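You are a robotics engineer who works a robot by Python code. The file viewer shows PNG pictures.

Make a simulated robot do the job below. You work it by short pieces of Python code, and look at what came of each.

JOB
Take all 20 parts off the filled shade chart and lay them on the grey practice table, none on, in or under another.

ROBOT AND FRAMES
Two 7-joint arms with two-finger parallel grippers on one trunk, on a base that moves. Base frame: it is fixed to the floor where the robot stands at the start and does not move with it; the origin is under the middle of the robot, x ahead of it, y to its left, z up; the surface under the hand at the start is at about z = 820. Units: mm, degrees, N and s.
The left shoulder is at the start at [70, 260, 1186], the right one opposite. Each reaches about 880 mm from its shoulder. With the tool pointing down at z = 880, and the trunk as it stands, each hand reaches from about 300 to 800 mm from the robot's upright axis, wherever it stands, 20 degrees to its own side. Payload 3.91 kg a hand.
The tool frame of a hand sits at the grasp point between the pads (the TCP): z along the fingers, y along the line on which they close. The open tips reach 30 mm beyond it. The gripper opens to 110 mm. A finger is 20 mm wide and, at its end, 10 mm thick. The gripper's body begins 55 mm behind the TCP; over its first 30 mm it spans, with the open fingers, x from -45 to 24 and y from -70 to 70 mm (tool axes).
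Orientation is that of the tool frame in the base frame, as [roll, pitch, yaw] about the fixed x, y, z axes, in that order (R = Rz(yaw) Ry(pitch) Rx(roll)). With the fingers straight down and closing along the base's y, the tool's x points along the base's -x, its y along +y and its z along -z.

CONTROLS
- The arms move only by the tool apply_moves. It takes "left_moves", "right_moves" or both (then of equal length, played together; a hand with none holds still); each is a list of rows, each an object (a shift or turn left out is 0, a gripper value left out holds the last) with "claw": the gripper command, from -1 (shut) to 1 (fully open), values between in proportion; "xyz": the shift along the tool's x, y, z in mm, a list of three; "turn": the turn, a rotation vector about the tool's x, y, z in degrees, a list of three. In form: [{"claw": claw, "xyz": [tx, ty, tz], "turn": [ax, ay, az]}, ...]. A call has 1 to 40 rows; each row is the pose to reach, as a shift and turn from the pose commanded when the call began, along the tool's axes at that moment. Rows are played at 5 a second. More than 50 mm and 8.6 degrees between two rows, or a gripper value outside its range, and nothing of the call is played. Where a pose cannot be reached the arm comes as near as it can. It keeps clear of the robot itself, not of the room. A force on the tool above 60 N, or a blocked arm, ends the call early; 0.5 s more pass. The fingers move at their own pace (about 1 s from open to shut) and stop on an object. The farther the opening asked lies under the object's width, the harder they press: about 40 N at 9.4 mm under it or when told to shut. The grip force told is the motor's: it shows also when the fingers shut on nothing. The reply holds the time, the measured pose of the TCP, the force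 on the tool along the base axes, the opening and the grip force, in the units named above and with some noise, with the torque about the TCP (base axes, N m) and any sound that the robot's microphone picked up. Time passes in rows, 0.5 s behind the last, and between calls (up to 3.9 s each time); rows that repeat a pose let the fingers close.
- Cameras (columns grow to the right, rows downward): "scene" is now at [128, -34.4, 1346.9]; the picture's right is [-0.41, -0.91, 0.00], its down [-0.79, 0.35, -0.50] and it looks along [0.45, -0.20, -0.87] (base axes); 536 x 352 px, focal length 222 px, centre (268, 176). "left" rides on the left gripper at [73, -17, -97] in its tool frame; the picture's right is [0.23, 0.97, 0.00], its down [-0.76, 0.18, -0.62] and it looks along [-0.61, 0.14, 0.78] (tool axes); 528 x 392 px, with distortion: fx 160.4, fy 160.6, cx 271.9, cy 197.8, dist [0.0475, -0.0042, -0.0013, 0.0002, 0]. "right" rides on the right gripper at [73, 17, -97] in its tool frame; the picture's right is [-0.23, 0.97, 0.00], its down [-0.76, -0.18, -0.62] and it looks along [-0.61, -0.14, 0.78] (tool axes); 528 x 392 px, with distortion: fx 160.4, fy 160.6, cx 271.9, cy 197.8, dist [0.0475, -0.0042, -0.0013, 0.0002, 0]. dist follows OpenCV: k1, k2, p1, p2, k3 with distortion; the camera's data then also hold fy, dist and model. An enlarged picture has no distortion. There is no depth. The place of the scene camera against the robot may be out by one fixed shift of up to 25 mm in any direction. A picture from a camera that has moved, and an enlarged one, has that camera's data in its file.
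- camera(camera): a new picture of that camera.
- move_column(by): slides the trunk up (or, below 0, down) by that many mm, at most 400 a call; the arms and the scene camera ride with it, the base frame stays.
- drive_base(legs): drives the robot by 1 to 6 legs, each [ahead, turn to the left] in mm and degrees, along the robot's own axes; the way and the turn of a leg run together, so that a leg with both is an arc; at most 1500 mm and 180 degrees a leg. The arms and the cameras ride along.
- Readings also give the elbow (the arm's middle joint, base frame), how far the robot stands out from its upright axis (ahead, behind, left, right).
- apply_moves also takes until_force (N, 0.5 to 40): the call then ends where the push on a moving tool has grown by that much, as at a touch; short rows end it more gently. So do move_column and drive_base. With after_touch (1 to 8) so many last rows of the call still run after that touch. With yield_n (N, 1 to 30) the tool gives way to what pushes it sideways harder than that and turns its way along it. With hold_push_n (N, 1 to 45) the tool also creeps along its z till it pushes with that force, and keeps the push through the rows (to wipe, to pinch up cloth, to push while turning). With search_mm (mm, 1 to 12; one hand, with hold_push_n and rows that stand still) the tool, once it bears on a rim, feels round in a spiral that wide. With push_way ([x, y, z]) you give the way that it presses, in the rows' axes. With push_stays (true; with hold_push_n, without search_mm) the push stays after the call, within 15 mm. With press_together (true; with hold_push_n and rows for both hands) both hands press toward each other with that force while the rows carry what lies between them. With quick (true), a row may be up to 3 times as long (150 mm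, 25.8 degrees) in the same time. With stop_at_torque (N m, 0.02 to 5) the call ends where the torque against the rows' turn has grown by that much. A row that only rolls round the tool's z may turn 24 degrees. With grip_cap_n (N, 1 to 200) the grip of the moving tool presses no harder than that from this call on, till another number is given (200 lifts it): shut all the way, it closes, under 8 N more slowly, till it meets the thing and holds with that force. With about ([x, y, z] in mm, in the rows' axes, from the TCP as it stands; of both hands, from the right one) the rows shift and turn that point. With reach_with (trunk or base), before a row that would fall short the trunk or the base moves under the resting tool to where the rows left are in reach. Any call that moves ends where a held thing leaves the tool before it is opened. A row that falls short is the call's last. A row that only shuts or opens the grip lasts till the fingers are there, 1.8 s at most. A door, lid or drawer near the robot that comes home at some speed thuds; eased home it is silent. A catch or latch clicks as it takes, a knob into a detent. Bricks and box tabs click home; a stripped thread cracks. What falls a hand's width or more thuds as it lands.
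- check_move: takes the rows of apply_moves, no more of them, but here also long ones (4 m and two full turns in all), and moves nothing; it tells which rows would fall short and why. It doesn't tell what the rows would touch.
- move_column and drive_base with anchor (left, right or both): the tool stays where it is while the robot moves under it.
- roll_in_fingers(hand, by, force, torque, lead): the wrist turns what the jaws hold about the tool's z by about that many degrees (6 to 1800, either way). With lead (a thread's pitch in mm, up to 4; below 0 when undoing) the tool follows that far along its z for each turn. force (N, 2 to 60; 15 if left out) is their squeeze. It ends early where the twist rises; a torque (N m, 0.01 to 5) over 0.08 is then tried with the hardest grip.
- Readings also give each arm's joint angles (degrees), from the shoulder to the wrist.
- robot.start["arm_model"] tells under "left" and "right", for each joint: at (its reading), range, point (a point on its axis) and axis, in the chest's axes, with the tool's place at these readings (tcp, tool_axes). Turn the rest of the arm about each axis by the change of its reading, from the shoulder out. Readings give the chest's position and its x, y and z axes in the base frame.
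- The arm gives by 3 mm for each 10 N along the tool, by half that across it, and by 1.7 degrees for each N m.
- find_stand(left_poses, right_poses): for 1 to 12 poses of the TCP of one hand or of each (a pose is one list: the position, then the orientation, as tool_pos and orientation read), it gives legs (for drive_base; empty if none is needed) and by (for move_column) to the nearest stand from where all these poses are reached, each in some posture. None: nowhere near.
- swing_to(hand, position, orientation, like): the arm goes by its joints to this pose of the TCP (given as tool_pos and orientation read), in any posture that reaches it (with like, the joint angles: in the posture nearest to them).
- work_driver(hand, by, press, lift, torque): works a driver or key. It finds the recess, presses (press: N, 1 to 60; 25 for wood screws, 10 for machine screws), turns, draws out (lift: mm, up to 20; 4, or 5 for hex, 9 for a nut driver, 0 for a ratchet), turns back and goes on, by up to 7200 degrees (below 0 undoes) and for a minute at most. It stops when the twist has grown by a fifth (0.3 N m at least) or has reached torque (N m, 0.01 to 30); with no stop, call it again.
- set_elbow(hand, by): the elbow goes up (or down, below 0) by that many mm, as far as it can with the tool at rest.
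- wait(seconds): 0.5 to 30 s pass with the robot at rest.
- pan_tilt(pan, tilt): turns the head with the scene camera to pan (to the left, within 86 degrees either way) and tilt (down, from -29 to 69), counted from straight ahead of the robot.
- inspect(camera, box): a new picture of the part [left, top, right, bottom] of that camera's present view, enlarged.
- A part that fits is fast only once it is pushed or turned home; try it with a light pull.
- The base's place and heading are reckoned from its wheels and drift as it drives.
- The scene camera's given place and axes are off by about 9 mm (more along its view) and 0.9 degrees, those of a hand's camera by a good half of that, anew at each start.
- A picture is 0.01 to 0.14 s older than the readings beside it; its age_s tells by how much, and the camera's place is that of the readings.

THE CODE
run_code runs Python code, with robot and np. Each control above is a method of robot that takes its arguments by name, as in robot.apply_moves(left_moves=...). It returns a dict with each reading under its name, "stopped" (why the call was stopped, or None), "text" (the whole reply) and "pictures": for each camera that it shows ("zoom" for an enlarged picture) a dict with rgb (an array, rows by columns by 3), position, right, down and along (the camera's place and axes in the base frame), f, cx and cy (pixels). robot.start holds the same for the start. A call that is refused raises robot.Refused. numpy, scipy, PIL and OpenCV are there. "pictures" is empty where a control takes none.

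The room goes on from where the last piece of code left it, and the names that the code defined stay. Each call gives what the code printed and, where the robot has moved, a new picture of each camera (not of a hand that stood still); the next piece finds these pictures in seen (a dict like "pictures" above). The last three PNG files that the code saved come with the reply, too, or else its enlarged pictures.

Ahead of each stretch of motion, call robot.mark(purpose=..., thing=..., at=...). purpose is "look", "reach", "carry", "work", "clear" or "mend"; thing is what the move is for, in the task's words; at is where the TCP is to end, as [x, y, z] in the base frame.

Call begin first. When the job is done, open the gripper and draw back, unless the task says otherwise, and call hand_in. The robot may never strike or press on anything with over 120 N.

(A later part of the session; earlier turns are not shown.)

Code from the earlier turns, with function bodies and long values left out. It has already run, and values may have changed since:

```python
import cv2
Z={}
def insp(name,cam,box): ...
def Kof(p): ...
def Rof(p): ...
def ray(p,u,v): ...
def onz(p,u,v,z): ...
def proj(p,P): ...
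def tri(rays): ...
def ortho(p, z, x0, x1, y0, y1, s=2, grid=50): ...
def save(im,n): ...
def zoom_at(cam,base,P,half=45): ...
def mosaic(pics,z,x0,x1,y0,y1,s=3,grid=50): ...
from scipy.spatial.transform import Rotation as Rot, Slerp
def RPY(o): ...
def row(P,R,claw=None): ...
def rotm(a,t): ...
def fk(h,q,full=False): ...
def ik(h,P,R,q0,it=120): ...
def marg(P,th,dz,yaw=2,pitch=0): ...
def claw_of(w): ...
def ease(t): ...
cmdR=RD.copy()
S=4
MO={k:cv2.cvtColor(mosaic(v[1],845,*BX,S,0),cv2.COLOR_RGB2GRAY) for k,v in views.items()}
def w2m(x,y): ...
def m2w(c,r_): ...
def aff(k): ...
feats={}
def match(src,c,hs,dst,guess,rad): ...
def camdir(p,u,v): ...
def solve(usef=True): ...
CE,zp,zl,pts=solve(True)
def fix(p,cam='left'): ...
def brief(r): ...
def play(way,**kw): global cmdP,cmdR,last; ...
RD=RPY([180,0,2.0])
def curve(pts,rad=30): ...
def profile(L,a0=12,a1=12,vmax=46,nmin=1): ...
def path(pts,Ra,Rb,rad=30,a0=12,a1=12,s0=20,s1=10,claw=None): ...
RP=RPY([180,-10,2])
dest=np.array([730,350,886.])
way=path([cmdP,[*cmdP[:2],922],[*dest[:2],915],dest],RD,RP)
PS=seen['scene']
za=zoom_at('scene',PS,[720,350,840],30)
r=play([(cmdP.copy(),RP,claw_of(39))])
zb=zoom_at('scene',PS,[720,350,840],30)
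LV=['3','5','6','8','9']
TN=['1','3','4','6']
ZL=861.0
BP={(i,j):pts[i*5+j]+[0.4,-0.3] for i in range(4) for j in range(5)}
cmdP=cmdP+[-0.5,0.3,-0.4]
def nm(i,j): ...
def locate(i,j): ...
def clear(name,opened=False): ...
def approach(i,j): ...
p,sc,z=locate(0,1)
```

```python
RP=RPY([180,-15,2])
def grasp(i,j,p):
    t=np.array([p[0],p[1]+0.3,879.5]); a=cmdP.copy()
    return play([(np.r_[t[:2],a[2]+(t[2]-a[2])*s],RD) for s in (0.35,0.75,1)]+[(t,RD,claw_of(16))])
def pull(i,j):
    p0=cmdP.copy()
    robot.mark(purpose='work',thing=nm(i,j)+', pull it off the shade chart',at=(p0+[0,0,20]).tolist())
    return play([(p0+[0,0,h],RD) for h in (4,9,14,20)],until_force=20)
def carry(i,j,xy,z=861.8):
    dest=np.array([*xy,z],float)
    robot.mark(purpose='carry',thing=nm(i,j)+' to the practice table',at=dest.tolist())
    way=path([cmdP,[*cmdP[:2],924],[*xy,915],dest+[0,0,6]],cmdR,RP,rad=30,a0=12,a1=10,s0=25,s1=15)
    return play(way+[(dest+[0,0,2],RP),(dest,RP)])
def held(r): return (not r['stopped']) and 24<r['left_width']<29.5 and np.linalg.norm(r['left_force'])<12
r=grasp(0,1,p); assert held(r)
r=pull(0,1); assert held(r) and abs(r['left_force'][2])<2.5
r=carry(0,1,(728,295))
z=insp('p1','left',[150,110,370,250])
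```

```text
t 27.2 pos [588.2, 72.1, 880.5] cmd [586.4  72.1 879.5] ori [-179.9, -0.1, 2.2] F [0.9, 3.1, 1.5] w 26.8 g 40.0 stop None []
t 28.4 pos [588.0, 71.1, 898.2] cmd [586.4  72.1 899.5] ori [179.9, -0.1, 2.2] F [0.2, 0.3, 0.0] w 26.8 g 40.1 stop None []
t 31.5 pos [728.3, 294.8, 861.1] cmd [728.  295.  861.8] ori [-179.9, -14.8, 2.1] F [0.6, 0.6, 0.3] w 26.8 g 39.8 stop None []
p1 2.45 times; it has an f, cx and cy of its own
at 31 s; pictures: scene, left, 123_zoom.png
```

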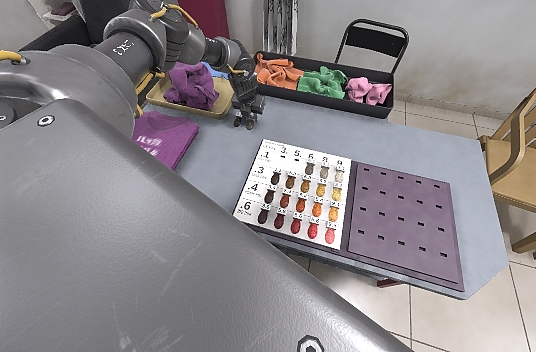

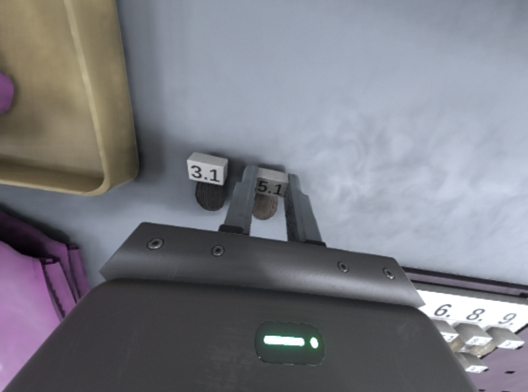

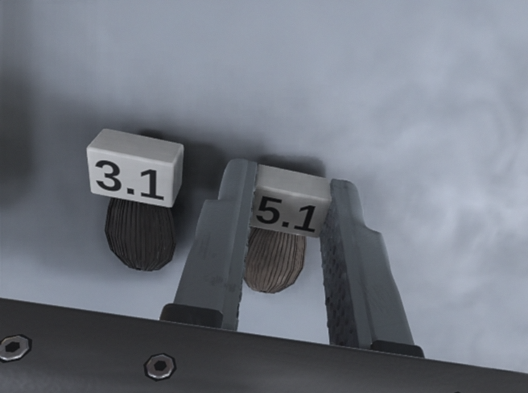

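```python
for k in BP: BP[k]=BP[k]+[-0.4,-0.5]
def check_cycle(i,j,xy):
    x,y=BP[i,j]
    t=robot.check_move(left_moves=[row([x,y,920],RD),row([x,y,879],RD),row([x,y,924],RD),row([*xy,915],RP),row([*xy,860],RP)])['text']
    assert t=='every row is in reach',t
def cycle(i,j,xy,z=861.0):
    check_cycle(i,j,xy)
    r=approach(i,j); assert not r['stopped']
    p,sc,_=locate(i,j); assert sc>0.8 and np.linalg.norm(p-BP[i,j])<5 and np.linalg.norm(np.array(r['left_tool_pos'])-cmdP)<4.5
    r=grasp(i,j,p); assert held(r)
    r=pull(i,j); assert held(r) and abs(r['left_force'][2])<2.5
    r=carry(i,j,xy,z); assert held(r) and abs(r['left_tool_pos'][2]-z)<3
    r=clear(nm(i,j)); assert not r['stopped']
clear(nm(0,1))
cycle(0,2,(728,240))
z=insp('p1','left',[120,90,370,250])
```

```text
t 32.9 pos [719.6, 294.6, 890.8] cmd [720.2 294.7 890.8] ori [-179.9, -14.8, 2.1] F [0.0, 0.4, 0.0] w 38.6 g 0.0 stop None []
t 35.4 pos [589.8, 22.2, 904.3] cmd [588.5  22.7 904. ] ori [-180.0, 0.0, 2.2] F [0.7, -0.7, -0.4] w 38.6 g 0.1 stop None []
part 6.1 seen at [587.4  22.9] off [-1.1  0.2] score 0.95
t 37.2 pos [587.2, 22.3, 879.2] cmd [587.4  23.2 879.5] ori [-180.0, 0.0, 2.2] F [-0.6, 0.4, 1.1] w 26.7 g 40.0 stop None []
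t 38.5 pos [587.5, 24.0, 900.4] cmd [587.4  23.2 899.5] ori [-180.0, 0.0, 2.2] F [0.0, 0.0, -0.8] w 26.7 g 40.1 stop None []
t 41.3 pos [727.1, 240.5, 861.5] cmd [728. 240. 861.] ori [179.9, -14.8, 2.0] F [-0.1, -0.2, 0.3] w 26.7 g 40.3 stop None []
t 42.8 pos [720.6, 239.7, 890.6] cmd [720.2 239.7 890. ] ori [179.9, -14.9, 2.1] F [0.3, -0.3, -0.1] w 38.9 g 0.1 stop None []
p1 2.18 times; it has an f, cx and cy of its own
at 43 s; pictures: scene, left, 129_zoom.png, 134_zoom.png
```

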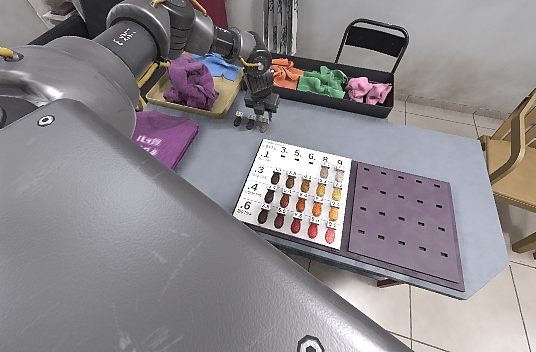

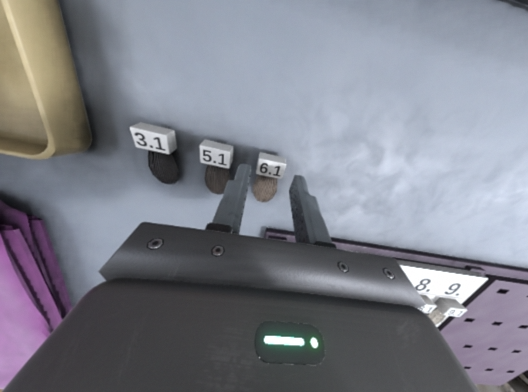

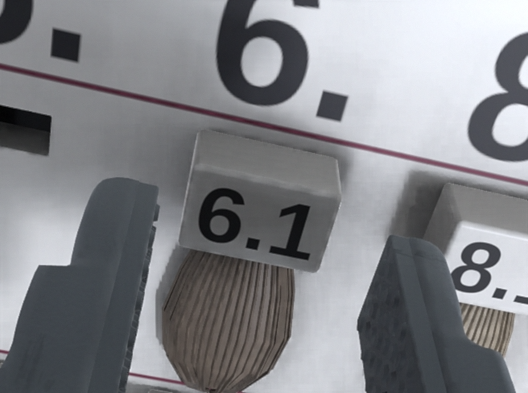

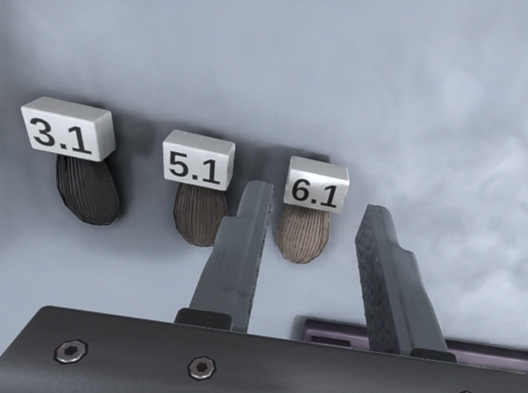

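```python
cycle(0,3,(728,185),860.5)
cycle(0,4,(728,130),860.5)
z=insp('p1','left',[60,70,370,270])
```

```text
t 45.2 pos [592.4, -27.3, 904.2] cmd [590.5 -27.2 904. ] ori [-179.9, 0.0, 2.2] F [0.5, -0.6, 0.2] w 38.9 g 0.0 stop None []
part 8.1 seen at [589.2 -27.7] off [-1.4 -0.6] score 0.93
t 46.6 pos [589.8, -27.3, 878.1] cmd [589.2 -27.4 879.5] ori [-179.9, 0.1, 2.1] F [-0.4, 0.2, 0.6] w 26.9 g 40.2 stop None []
t 47.9 pos [589.9, -27.9, 899.4] cmd [589.2 -27.4 899.5] ori [-179.9, 0.1, 2.1] F [0.0, -0.1, -0.7] w 26.5 g 40.2 stop None []
t 50.5 pos [729.0, 186.8, 860.7] cmd [728.  185.  860.5] ori [-179.9, -15.0, 1.8] F [-0.3, -0.3, -0.2] w 26.5 g 40.2 stop None []
t 52.1 pos [721.1, 183.3, 890.6] cmd [720.2 184.7 889.5] ori [-179.9, -15.0, 1.8] F [0.8, -0.2, 0.7] w 38.7 g 0.1 stop None []
t 54.5 pos [593.3, -78.9, 905.2] cmd [592.5 -77.  904. ] ori [180.0, 0.1, 2.0] F [0.1, -1.1, -0.3] w 38.7 g 0.0 stop None []
part 9.1 seen at [591.6 -78.1] off [-0.9 -1. ] score 0.95
t 55.9 pos [592.9, -77.3, 879.8] cmd [591.6 -77.8 879.5] ori [-179.9, 0.0, 2.0] F [0.9, 2.4, 0.5] w 26.6 g 39.6 stop None []
t 57.1 pos [591.8, -77.1, 900.3] cmd [591.6 -77.8 899.5] ori [-179.9, 0.2, 2.1] F [0.4, 0.2, 0.5] w 26.7 g 40.6 stop None []
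t 59.8 pos [729.4, 130.5, 860.6] cmd [728.  130.  860.5] ori [-179.9, -14.6, 2.0] F [-0.5, -0.5, 0.5] w 26.7 g 40.3 stop None []
t 61.3 pos [721.6, 130.1, 890.9] cmd [720.2 129.7 889.5] ori [180.0, -14.8, 2.1] F [-0.3, 0.3, -0.7] w 38.5 g 0.1 stop None []
p1 1.79 times; it has an f, cx and cy of its own
at 61 s; pictures: scene, left, 139_zoom.png, 147_zoom.png, 152_zoom.png
```

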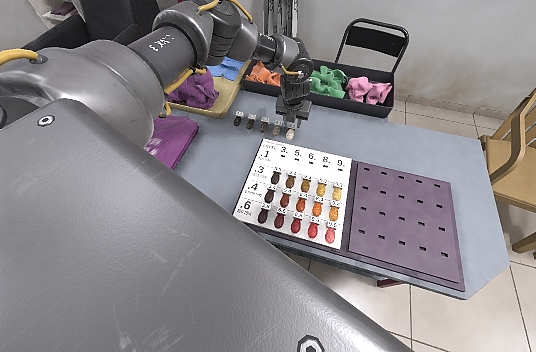

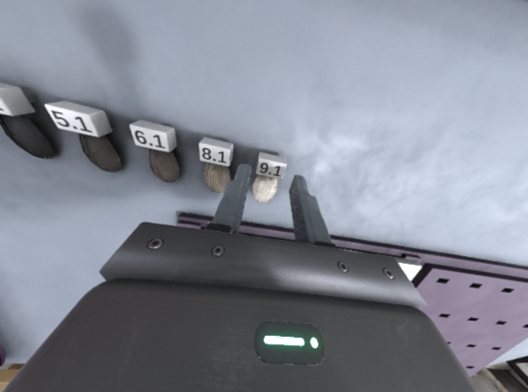

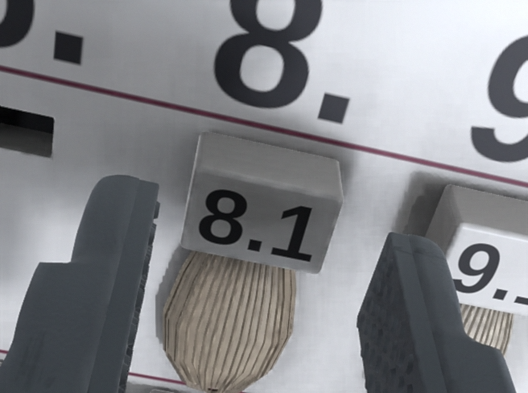

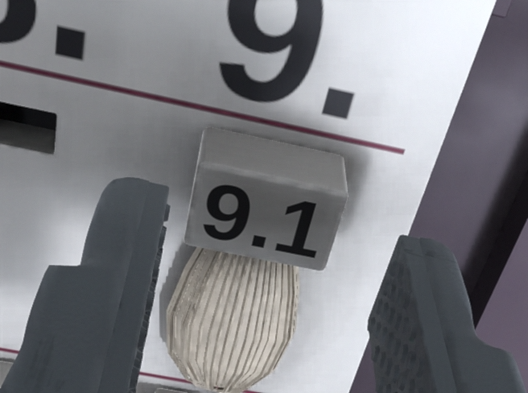

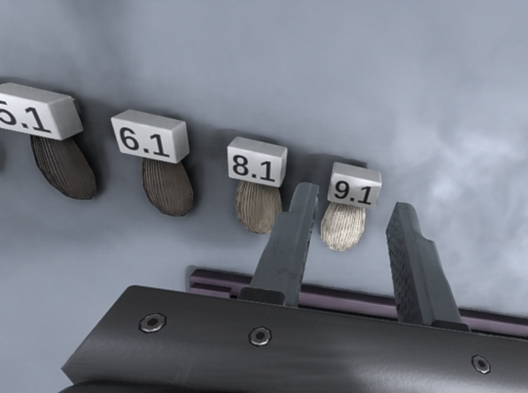

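```python
for xy in [(730,75),(732,20),(734,-35),(736,-90),(630,422),(630,260),(548,260),(466,260),(466,315),(466,422),(384,422),(384,370),(384,315),(384,260)]:
    t=robot.check_move(left_moves=[row([450,20,920],RD),row([*xy,915],RP),row([*xy,860],RP)])['text']
    print(xy,marg((*xy,860),-17.7,151,2,-15),marg((*xy,915),-17.7,151,2,-15),t[:150])
save(mosaic([fix(seen['left'])],830,550,900,-150,450,1.6,50),'c.png')
```

```text
(730, 75) 32 29 every row is in reach
(732, 20) 31 27 every row is in reach
(734, -35) 9 25 every row is in reach
(736, -90) -1 -1 left hand would fall short: row 2, 3 (row 2: joint 3 at its end (1 is at the shoulder); short by 5.0 mm and 0.0 degrees; another posture of the arm re
(630, 422) 33 33 every row is in reach
(630, 260) 33 31 every row is in reach
(548, 260) 33 29 every row is in reach
(466, 260) 24 16 every row is in reach
(466, 315) 26 18 every row is in reach
(466, 422) 32 26 every row is in reach
(384, 422) 23 15 every row is in reach
(384, 370) 18 10 every row is in reach
(384, 315) 15 6 every row is in reach
(384, 260) 13 3 every row is in reach
at 61 s; pictures: scene, c.png
```

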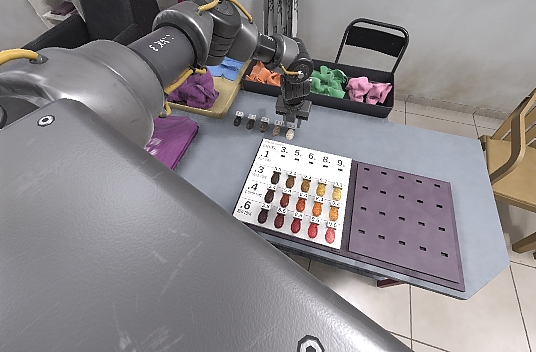

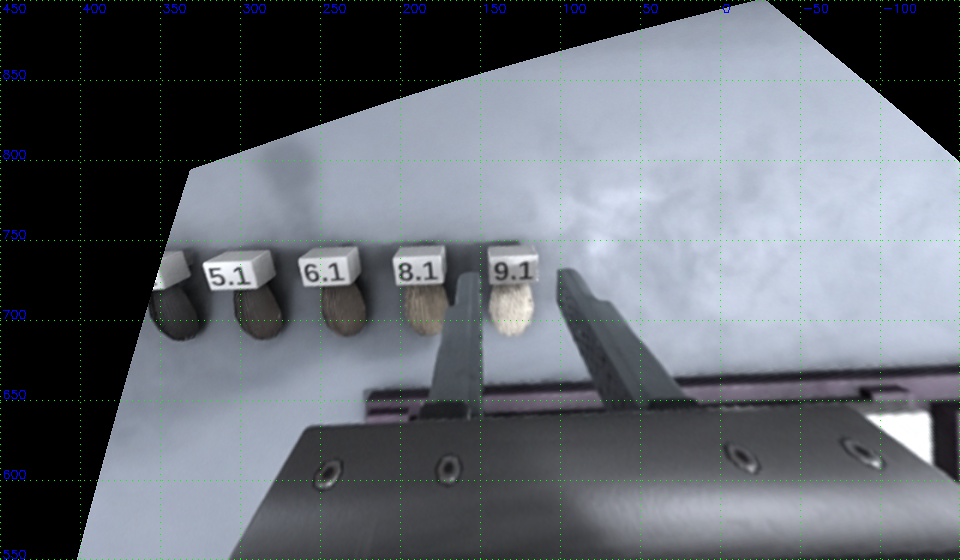

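```python
DEST={}
for i,x in zip((1,2,3),(625,540,455)):
    for j,y in enumerate((419,366,313,260)): DEST[i,j]=(x,y-(i-1)*2)
for i,y in zip((1,2,3),(75,20,-34)): DEST[i,4]=(729,y)
cycle(1,0,DEST[1,0],860.3)
```

```text
t 63.4 pos [515.8, 120.5, 903.7] cmd [516.5 119.8 904. ] ori [-179.9, 0.1, 1.9] F [-0.4, 0.1, 0.2] w 38.5 g 0.1 stop None []
part 3.3 seen at [515.9 120. ] off [-0.6  0.2] score 0.96
t 65.0 pos [517.3, 120.4, 880.6] cmd [515.9 120.3 879.5] ori [-179.9, 0.2, 1.9] F [-0.1, -0.8, 0.1] w 26.4 g 39.3 stop None []
t 66.2 pos [515.0, 119.3, 898.7] cmd [515.9 120.3 899.5] ori [-179.9, 0.1, 1.9] F [-0.1, -0.2, 0.3] w 26.4 g 40.0 stop None []
t 69.3 pos [625.4, 418.8, 861.6] cmd [625.  419.  860.3] ori [179.8, -15.1, 2.0] F [0.7, 0.2, 0.8] w 26.4 g 40.2 stop None []
t 70.7 pos [616.7, 419.0, 888.9] cmd [617.2 418.7 889.3] ori [179.8, -15.1, 2.0] F [0.6, -0.1, -0.1] w 38.8 g 0.0 stop None []
at 71 s; pictures: scene, left, 172_zoom.png
```

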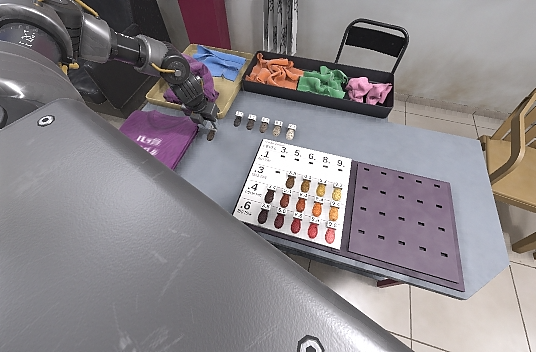

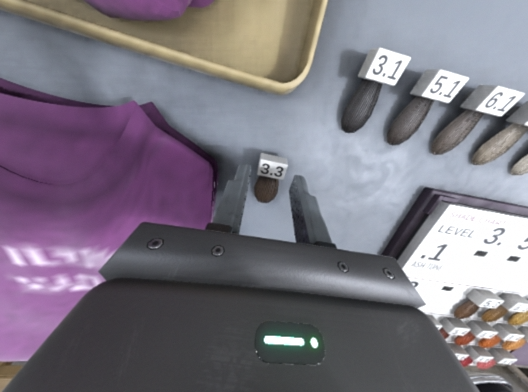

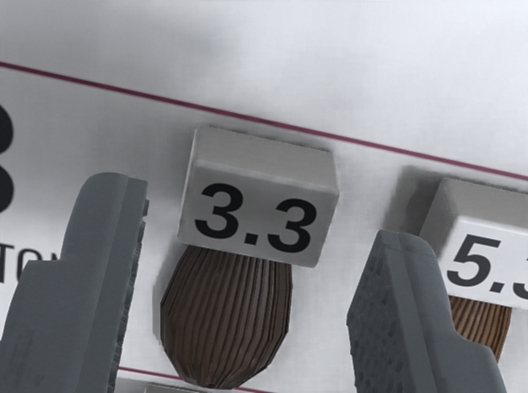

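```python
for j in (1,2,3,4): cycle(1,j,DEST[1,j],860.3)
z=zoom_at('scene',PS,[620,180,830],85)
save(z['rgb'],'a.png')
```

```text
t 73.4 pos [518.3, 69.5, 904.6] cmd [518.5  69.9 904. ] ori [180.0, -0.2, 2.2] F [-0.3, -0.5, -0.8] w 38.8 g 0.0 stop None []
part 5.3 seen at [515.9  69.8] off [-2.6 -0. ] score 0.97
t 75.2 pos [515.5, 70.0, 879.5] cmd [515.9  70.1 879.5] ori [180.0, -0.2, 2.2] F [0.3, -0.6, 0.4] w 26.7 g 40.4 stop None []
t 76.6 pos [515.0, 69.3, 899.8] cmd [515.9  70.1 899.5] ori [180.0, -0.2, 2.2] F [0.8, 1.0, 0.4] w 26.7 g 40.1 stop None []
t 79.7 pos [626.0, 367.2, 859.2] cmd [625.  366.  860.3] ori [179.9, -15.1, 2.0] F [-0.1, 0.4, 0.3] w 26.7 g 39.8 stop None []
t 81.2 pos [616.5, 365.5, 888.0] cmd [617.2 365.7 889.3] ori [179.9, -15.2, 2.0] F [-0.3, -0.5, 0.3] w 38.7 g 0.0 stop None []
t 83.8 pos [522.2, 19.4, 903.6] cmd [520.4  19.9 904. ] ori [-179.8, 0.1, 2.0] F [-0.9, 0.2, -0.5] w 38.7 g 0.1 stop None []
part 6.3 seen at [519.6  19.3] off [-0.9 -0.6] score 0.95
t 85.5 pos [519.8, 20.3, 880.2] cmd [519.6  19.6 879.5] ori [-179.9, 0.1, 2.0] F [-0.4, -0.3, 0.3] w 26.9 g 39.9 stop None []
t 86.9 pos [518.5, 19.8, 899.9] cmd [519.6  19.6 899.5] ori [-179.8, 0.1, 2.0] F [-0.2, 0.7, 0.4] w 26.9 g 39.9 stop None []
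t 90.0 pos [625.6, 312.3, 861.7] cmd [625.  313.  860.3] ori [-179.9, -14.9, 1.9] F [-0.5, 0.6, 0.7] w 26.9 g 39.7 stop None []
t 91.7 pos [618.0, 311.7, 889.9] cmd [617.2 312.7 889.3] ori [-179.9, -15.0, 1.9] F [-0.2, 0.4, -0.2] w 39.0 g 0.0 stop None []
t 94.3 pos [522.6, -29.5, 902.4] cmd [522.4 -30.1 904. ] ori [180.0, 0.1, 2.1] F [-0.3, -0.8, -0.3] w 39.0 g 0.0 stop None []
part 8.3 seen at [521.3 -30.1] off [-1.1 -0.1] score 0.96
t 95.9 pos [522.2, -29.9, 879.4] cmd [521.3 -29.8 879.5] ori [179.9, 0.1, 2.1] F [0.8, 0.3, -0.2] w 26.5 g 39.8 stop None []
t 97.3 pos [521.0, -30.3, 899.6] cmd [521.3 -29.8 899.5] ori [179.9, 0.1, 2.1] F [0.0, 0.7, -0.7] w 26.5 g 40.1 stop None []
t 100.6 pos [625.7, 258.8, 861.0] cmd [625.  260.  860.3] ori [179.9, -15.2, 2.0] F [0.5, 0.0, 0.6] w 26.5 g 39.8 stop None []
t 102.0 pos [617.4, 260.7, 890.3] cmd [617.2 259.7 889.3] ori [179.9, -15.2, 2.0] F [-0.8, -0.8, -0.6] w 38.4 g 0.1 stop None []
t 104.7 pos [523.7, -79.5, 904.2] cmd [524.4 -80.  904. ] ori [-179.8, -0.1, 2.2] F [-0.2, 0.7, -0.1] w 38.4 g 0.0 stop None []
part 9.3 seen at [521.5 -80.8] off [-2.9 -0.8] score 0.98
t 106.2 pos [522.1, -80.7, 880.8] cmd [521.5 -80.5 879.5] ori [-179.8, -0.1, 2.2] F [-0.4, 0.1, 0.3] w 27.0 g 40.3 stop None []
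t 107.5 pos [520.7, -80.3, 900.4] cmd [521.5 -80.5 899.5] ori [-179.9, -0.1, 2.2] F [0.9, 0.5, -0.6] w 27.0 g 40.3 stop None []
t 110.4 pos [729.6, 76.5, 860.4] cmd [729.   75.  860.3] ori [-179.9, -15.0, 2.0] F [0.1, 0.9, 1.7] w 27.0 g 40.0 stop None []
t 111.8 pos [723.0, 75.8, 889.9] cmd [721.2  74.7 889.3] ori [-179.9, -15.1, 2.0] F [-0.4, 0.3, 0.5] w 38.6 g 0.1 stop None []
at 112 s; pictures: scene, left, a.png
```

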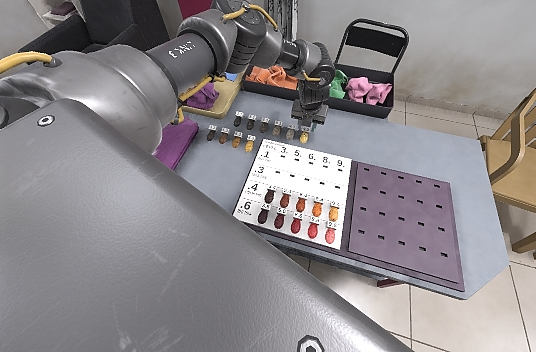

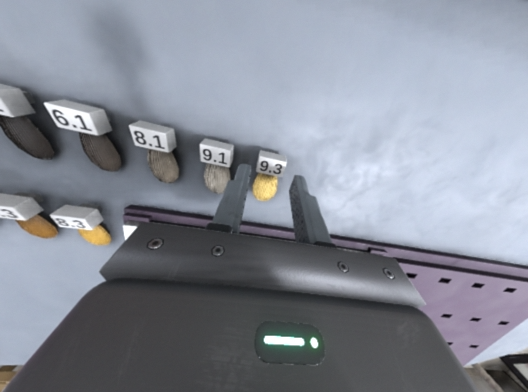

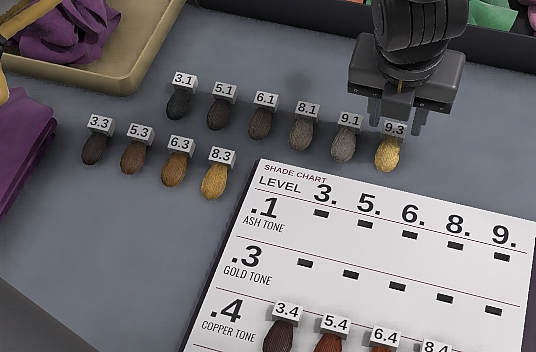

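```python
for k in BP: BP[k]=BP[k]+[-1.2,-0.2]
for j in range(5): cycle(2,j,DEST[2,j],860.2)
z=zoom_at('scene',PS,[570,170,830],105)
save(z['rgb'],'a.png')
```

```text
t 114.2 pos [447.2, 115.4, 904.8] cmd [447.1 116.9 904. ] ori [-179.8, 0.0, 2.1] F [-0.2, 0.1, -0.1] w 38.6 g 0.1 stop None []
part 3.4 seen at [445.5 117.9] off [-1.6  0.9] score 0.97
t 116.1 pos [445.3, 116.4, 879.7] cmd [445.5 118.2 879.5] ori [-179.8, 0.0, 2.0] F [-0.5, -1.1, 1.3] w 26.7 g 39.9 stop None []
t 117.5 pos [444.4, 117.7, 899.0] cmd [445.5 118.2 899.5] ori [-179.8, 0.0, 2.1] F [-0.7, -0.5, -0.3] w 26.7 g 40.2 stop None []
t 120.7 pos [539.1, 415.8, 860.8] cmd [540.  417.  860.2] ori [-179.9, -15.0, 2.1] F [0.3, -0.1, 0.5] w 26.7 g 39.9 stop None []
t 122.2 pos [532.6, 417.3, 889.9] cmd [532.2 416.7 889.2] ori [-179.9, -15.1, 2.1] F [1.0, -0.7, 1.0] w 38.5 g 0.0 stop None []
t 124.9 pos [449.5, 66.5, 904.9] cmd [449.   66.9 904. ] ori [179.9, 0.0, 2.2] F [1.1, -0.1, -0.3] w 38.5 g 0.0 stop None []
part 5.4 seen at [449.7  66.6] off [ 0.6 -0.3] score 0.96
t 126.5 pos [449.7, 66.1, 880.4] cmd [449.7  66.9 879.5] ori [-179.8, 0.2, 2.2] F [-0.6, -0.7, 0.1] w 26.9 g 39.8 stop None []
t 127.8 pos [450.6, 66.5, 899.4] cmd [449.7  66.9 899.5] ori [-179.8, 0.2, 2.2] F [0.5, 0.2, -0.2] w 26.9 g 40.3 stop None []
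t 131.0 pos [540.6, 364.4, 860.3] cmd [540.  364.  860.2] ori [179.7, -14.9, 2.1] F [1.6, 1.1, 4.2] w 26.9 g 39.9 stop None []
t 132.9 pos [531.7, 364.8, 890.0] cmd [532.2 363.7 889.2] ori [179.7, -14.9, 2.1] F [1.2, 0.5, 0.2] w 38.9 g 0.1 stop None []
t 135.6 pos [452.2, 17.6, 904.5] cmd [450.9  16.9 904. ] ori [-179.9, 0.0, 2.0] F [-0.5, -0.6, 0.6] w 38.9 g 0.0 stop None []
part 6.4 seen at [450.6  17.1] off [-0.4  0.2] score 0.95
t 137.3 pos [450.4, 16.7, 880.4] cmd [450.6  17.4 879.5] ori [-179.9, 0.0, 1.9] F [-0.2, 0.1, -0.2] w 26.7 g 40.1 stop None []
t 138.6 pos [450.4, 15.5, 900.3] cmd [450.6  17.4 899.5] ori [-180.0, 0.0, 2.0] F [0.9, -0.3, -0.6] w 26.7 g 40.5 stop None []
t 141.5 pos [539.3, 310.5, 861.1] cmd [540.  311.  860.2] ori [-180.0, -15.0, 1.9] F [-0.6, 1.8, 4.7] w 26.7 g 40.0 stop None []
t 143.8 pos [531.6, 310.2, 888.5] cmd [532.2 310.7 889.2] ori [179.9, -15.1, 1.9] F [-0.7, 0.6, 0.7] w 38.6 g 0.1 stop None []
t 146.4 pos [452.0, -34.0, 905.3] cmd [452.9 -33.2 904. ] ori [180.0, -0.1, 2.0] F [-0.6, -0.6, -0.4] w 38.6 g 0.1 stop None []
part 8.4 seen at [452.8 -33. ] off [-0.1  0.2] score 0.97
t 147.9 pos [452.2, -33.1, 880.2] cmd [452.8 -32.7 879.5] ori [-179.9, -0.2, 2.0] F [0.2, 3.4, 1.2] w 26.9 g 39.5 stop None []
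t 149.2 pos [453.0, -33.3, 900.5] cmd [452.8 -32.7 899.5] ori [180.0, -0.2, 2.0] F [0.8, -0.4, 0.0] w 26.6 g 39.6 stop None []
t 152.0 pos [539.7, 258.0, 860.9] cmd [540.  258.  860.2] ori [-179.9, -15.0, 1.8] F [0.3, 1.2, 1.5] w 26.6 g 40.2 stop None []
t 153.4 pos [530.8, 258.1, 889.9] cmd [532.2 257.7 889.2] ori [-179.9, -15.1, 1.7] F [-0.2, -0.4, 0.6] w 38.7 g 0.0 stop None []
t 156.1 pos [455.1, -82.9, 905.2] cmd [454.8 -83.2 904. ] ori [-179.8, 0.0, 2.1] F [-1.1, 0.2, -0.5] w 38.7 g 0.1 stop None []
part 9.4 seen at [453.7 -83.5] off [-1.1 -0.3] score 0.94
t 157.7 pos [453.7, -81.7, 879.2] cmd [453.7 -83.2 879.5] ori [-179.7, 0.0, 2.1] F [0.3, 2.4, 0.3] w 26.6 g 40.3 stop None []
t 158.9 pos [452.1, -82.7, 900.3] cmd [453.7 -83.2 899.5] ori [-179.9, -0.1, 2.0] F [0.0, -0.1, 0.1] w 26.6 g 40.1 stop None []
t 161.8 pos [729.9, 19.4, 861.3] cmd [729.   20.  860.2] ori [-179.9, -15.0, 1.9] F [0.4, 0.4, 1.3] w 26.6 g 40.3 stop None []
t 163.6 pos [721.8, 19.8, 888.1] cmd [721.2  19.7 889.2] ori [-179.9, -15.1, 1.9] F [-0.6, 0.4, -0.1] w 38.9 g 0.1 stop None []
at 164 s; pictures: scene, left, a.png
```

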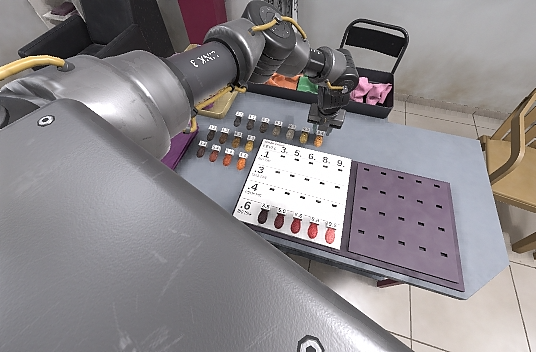

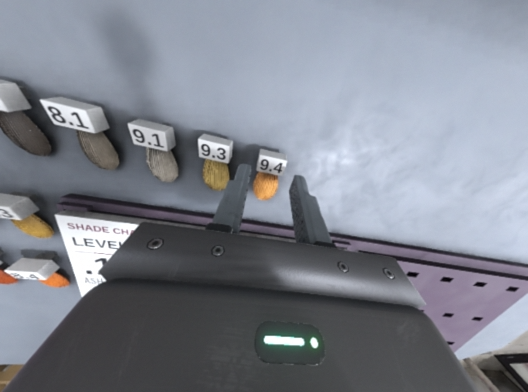

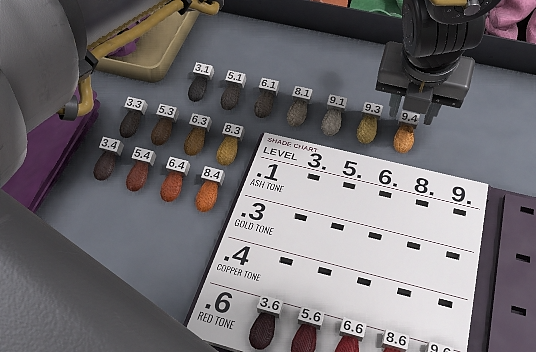

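```python
for j in range(5): cycle(3,j,DEST[3,j],861.0 if j<4 else 860.4)
z=zoom_at('scene',PS,[560,160,830],110)
save(z['rgb'],'a.png')
```

```text
t 166.1 pos [378.8, 113.5, 905.7] cmd [378.5 114.3 904. ] ori [-179.9, 0.1, 1.9] F [-0.4, 0.6, 0.8] w 38.9 g 0.0 stop None []
part 3.6 seen at [379.1 115. ] off [0.6 0.7] score 0.93
t 167.8 pos [379.6, 114.2, 880.8] cmd [379.1 115.3 879.5] ori [-179.8, 0.2, 1.9] F [0.8, 0.0, 1.1] w 26.8 g 39.7 stop None []
t 169.2 pos [379.9, 114.7, 899.6] cmd [379.1 115.3 899.5] ori [-179.9, 0.1, 1.9] F [0.5, -0.3, -0.3] w 26.8 g 40.6 stop None []
t 172.2 pos [454.5, 415.0, 860.6] cmd [455. 415. 861.] ori [-180.0, -14.7, 2.3] F [0.0, -0.4, -0.4] w 26.8 g 40.2 stop None []
t 173.9 pos [447.5, 416.0, 889.8] cmd [447.2 414.7 890. ] ori [180.0, -14.7, 2.4] F [-0.2, 0.0, -0.1] w 38.6 g 0.0 stop None []
t 176.4 pos [380.4, 64.1, 904.9] cmd [380.4  64.1 904. ] ori [179.9, 0.1, 1.9] F [-0.6, 0.1, 0.6] w 38.6 g 0.1 stop None []
part 5.6 seen at [379.6  64.1] off [-0.9 -0. ] score 0.91
t 177.9 pos [380.4, 64.3, 878.4] cmd [379.6  64.4 879.5] ori [179.8, 0.1, 2.0] F [0.2, 0.2, 1.4] w 26.8 g 39.8 stop None []
t 179.2 pos [379.6, 63.4, 900.5] cmd [379.6  64.4 899.5] ori [179.8, 0.1, 2.0] F [-0.4, -0.2, -0.3] w 26.6 g 39.7 stop None []
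t 182.5 pos [453.3, 361.8, 861.5] cmd [455. 362. 861.] ori [179.8, -15.0, 2.2] F [0.1, -0.1, -0.9] w 26.6 g 39.7 stop None []
t 184.0 pos [447.1, 362.7, 889.5] cmd [447.2 361.7 890. ] ori [179.7, -15.1, 2.1] F [0.0, 0.3, 0.0] w 38.7 g 0.1 stop None []
t 186.6 pos [380.2, 12.8, 903.0] cmd [382.3  14.  904. ] ori [180.0, 0.2, 1.9] F [-0.3, 0.4, 0.3] w 38.7 g 0.0 stop None []
part 6.6 seen at [382.5  14.2] off [0.1 0.2] score 0.89
t 188.2 pos [381.5, 13.9, 879.6] cmd [382.5  14.5 879.5] ori [-179.9, 0.2, 1.9] F [0.8, 1.3, -0.2] w 26.8 g 40.8 stop None []
t 189.5 pos [382.9, 14.4, 900.7] cmd [382.5  14.5 899.5] ori [180.0, 0.2, 1.9] F [0.0, 0.9, -0.5] w 26.8 g 40.3 stop None []
t 192.5 pos [455.9, 307.7, 861.0] cmd [455. 309. 861.] ori [-179.8, -14.8, 2.0] F [-0.3, 0.4, -0.1] w 26.8 g 39.8 stop None []
t 194.0 pos [448.7, 308.2, 889.8] cmd [447.2 308.7 890. ] ori [-179.9, -14.8, 2.0] F [0.1, -0.4, 0.3] w 38.8 g 0.1 stop None []
t 196.7 pos [384.6, -36.6, 904.6] cmd [384.3 -36.1 904. ] ori [-180.0, 0.0, 2.2] F [0.6, -0.4, -0.5] w 38.8 g 0.1 stop None []
part 8.6 seen at [384.7 -35.9] off [0.4 0.2] score 0.89
t 198.2 pos [384.9, -36.2, 879.4] cmd [384.7 -35.6 879.5] ori [179.9, 0.0, 2.1] F [0.3, 0.8, 0.4] w 26.5 g 40.3 stop None []
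t 199.5 pos [383.5, -35.7, 901.0] cmd [384.7 -35.6 899.5] ori [179.9, 0.0, 2.1] F [0.9, 1.1, -0.1] w 26.9 g 40.0 stop None []
t 202.5 pos [456.7, 256.2, 862.5] cmd [455. 256. 861.] ori [180.0, -14.8, 1.9] F [-0.7, -0.4, 0.1] w 26.9 g 39.6 stop None []
t 203.9 pos [447.0, 255.8, 891.0] cmd [447.2 255.7 890. ] ori [179.9, -14.8, 1.9] F [0.8, 0.3, 0.4] w 38.7 g 0.1 stop None []
t 206.6 pos [385.5, -86.0, 903.7] cmd [386.2 -86.3 904. ] ori [-179.8, -0.1, 2.1] F [1.4, 0.1, -0.3] w 38.7 g 0.0 stop None []
part 9.6 seen at [385.3 -85.9] off [-0.9  0.5] score 0.88
t 208.1 pos [384.2, -86.3, 879.2] cmd [385.3 -85.6 879.5] ori [-179.6, -0.1, 2.3] F [1.0, 2.4, 0.7] w 26.7 g 39.7 stop None []
t 209.4 pos [384.9, -84.4, 900.5] cmd [385.3 -85.6 899.5] ori [-179.7, -0.1, 2.3] F [-0.1, 0.2, -0.2] w 26.8 g 40.1 stop None []
t 212.5 pos [729.5, -33.9, 862.1] cmd [729.  -34.  860.4] ori [179.9, -15.0, 2.2] F [0.6, -0.7, -0.1] w 26.8 g 39.8 stop None []
t 214.1 pos [721.0, -34.6, 888.6] cmd [721.2 -34.3 889.4] ori [179.9, -15.1, 2.2] F [-0.3, 0.2, 0.2] w 38.6 g 0.1 stop None []
at 214 s; pictures: scene, left, a.png
```

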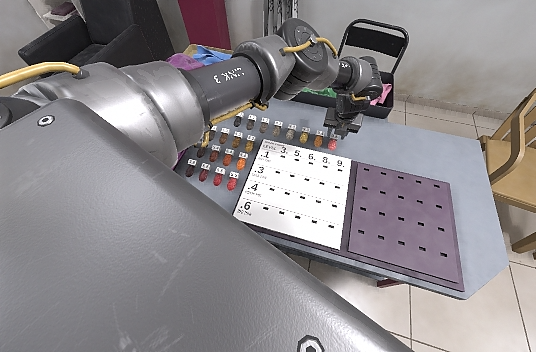

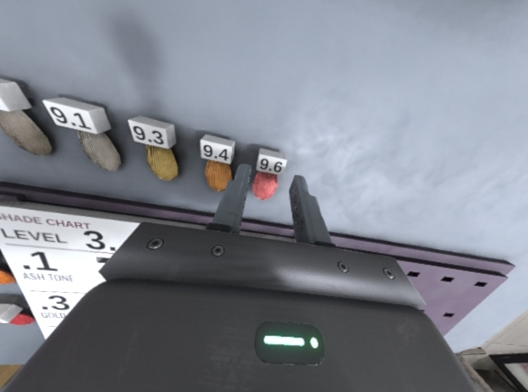

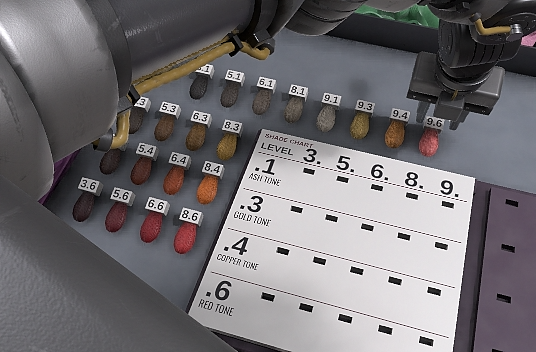

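```python
end=np.array([620,60,1130.])
way=path([cmdP,cmdP+[-15,0,70],end],cmdR,RD,rad=40,s0=30)
n=len(way); way=[(p,R,claw_of(39)+(1-claw_of(39))*min(1,max(0,(k-1)/(n-3)))) for k,(p,R,_) in enumerate(way)]
t=robot.check_move(left_moves=[row(*w) for w in way])['text']; print(t); assert t=='every row is in reach'
robot.mark(purpose='clear',thing='the parts on the practice table',at=end.tolist())
r=play(way)
za=zoom_at('scene',PS,[580,320,830],60); zb=zoom_at('scene',PS,[690,140,830],65); zc=zoom_at('scene',PS,[540,150,830],110)
```

```text
every row is in reach
t 216.5 pos [619.6, 59.4, 1130.5] cmd [ 620.   60. 1130.] ori [180.0, 0.1, 1.9] F [-1.1, -0.3, -0.8] w 109.8 g 0.1 stop None []
at 217 s; pictures: scene, left, 298_zoom.png, 299_zoom.png, 300_zoom.png
```

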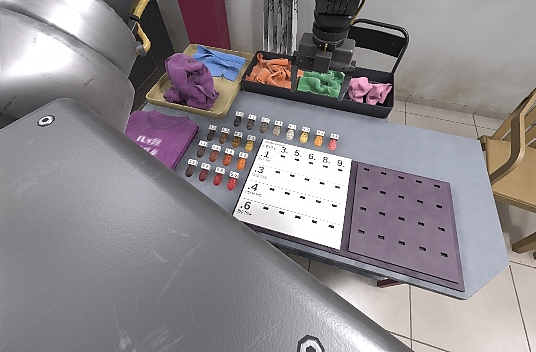

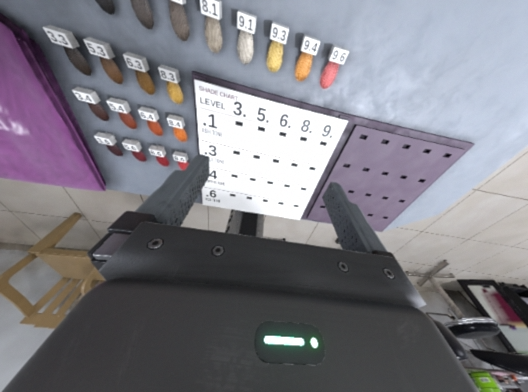

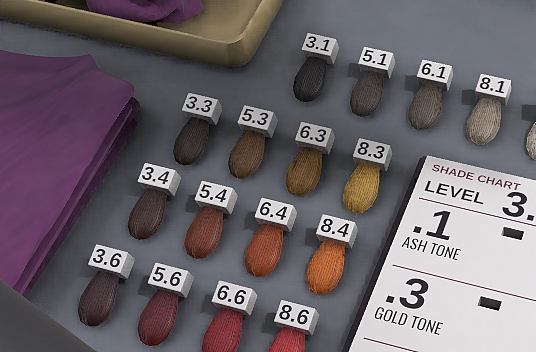

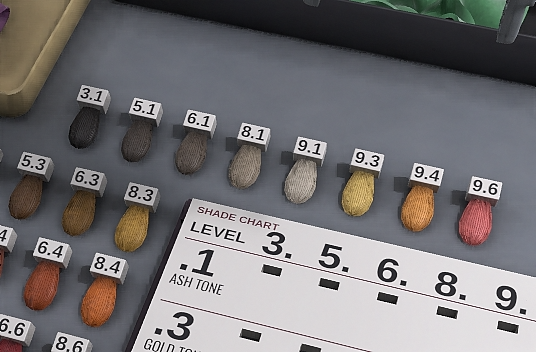

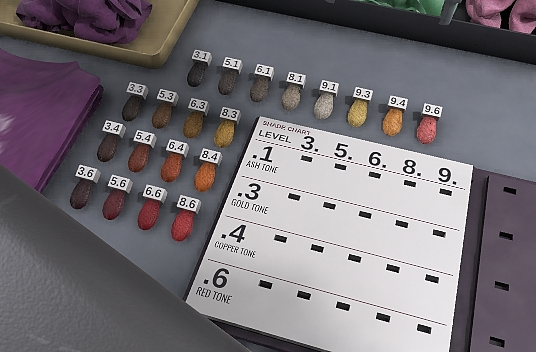

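Request:
hand_in()

```text
Handed in.
```

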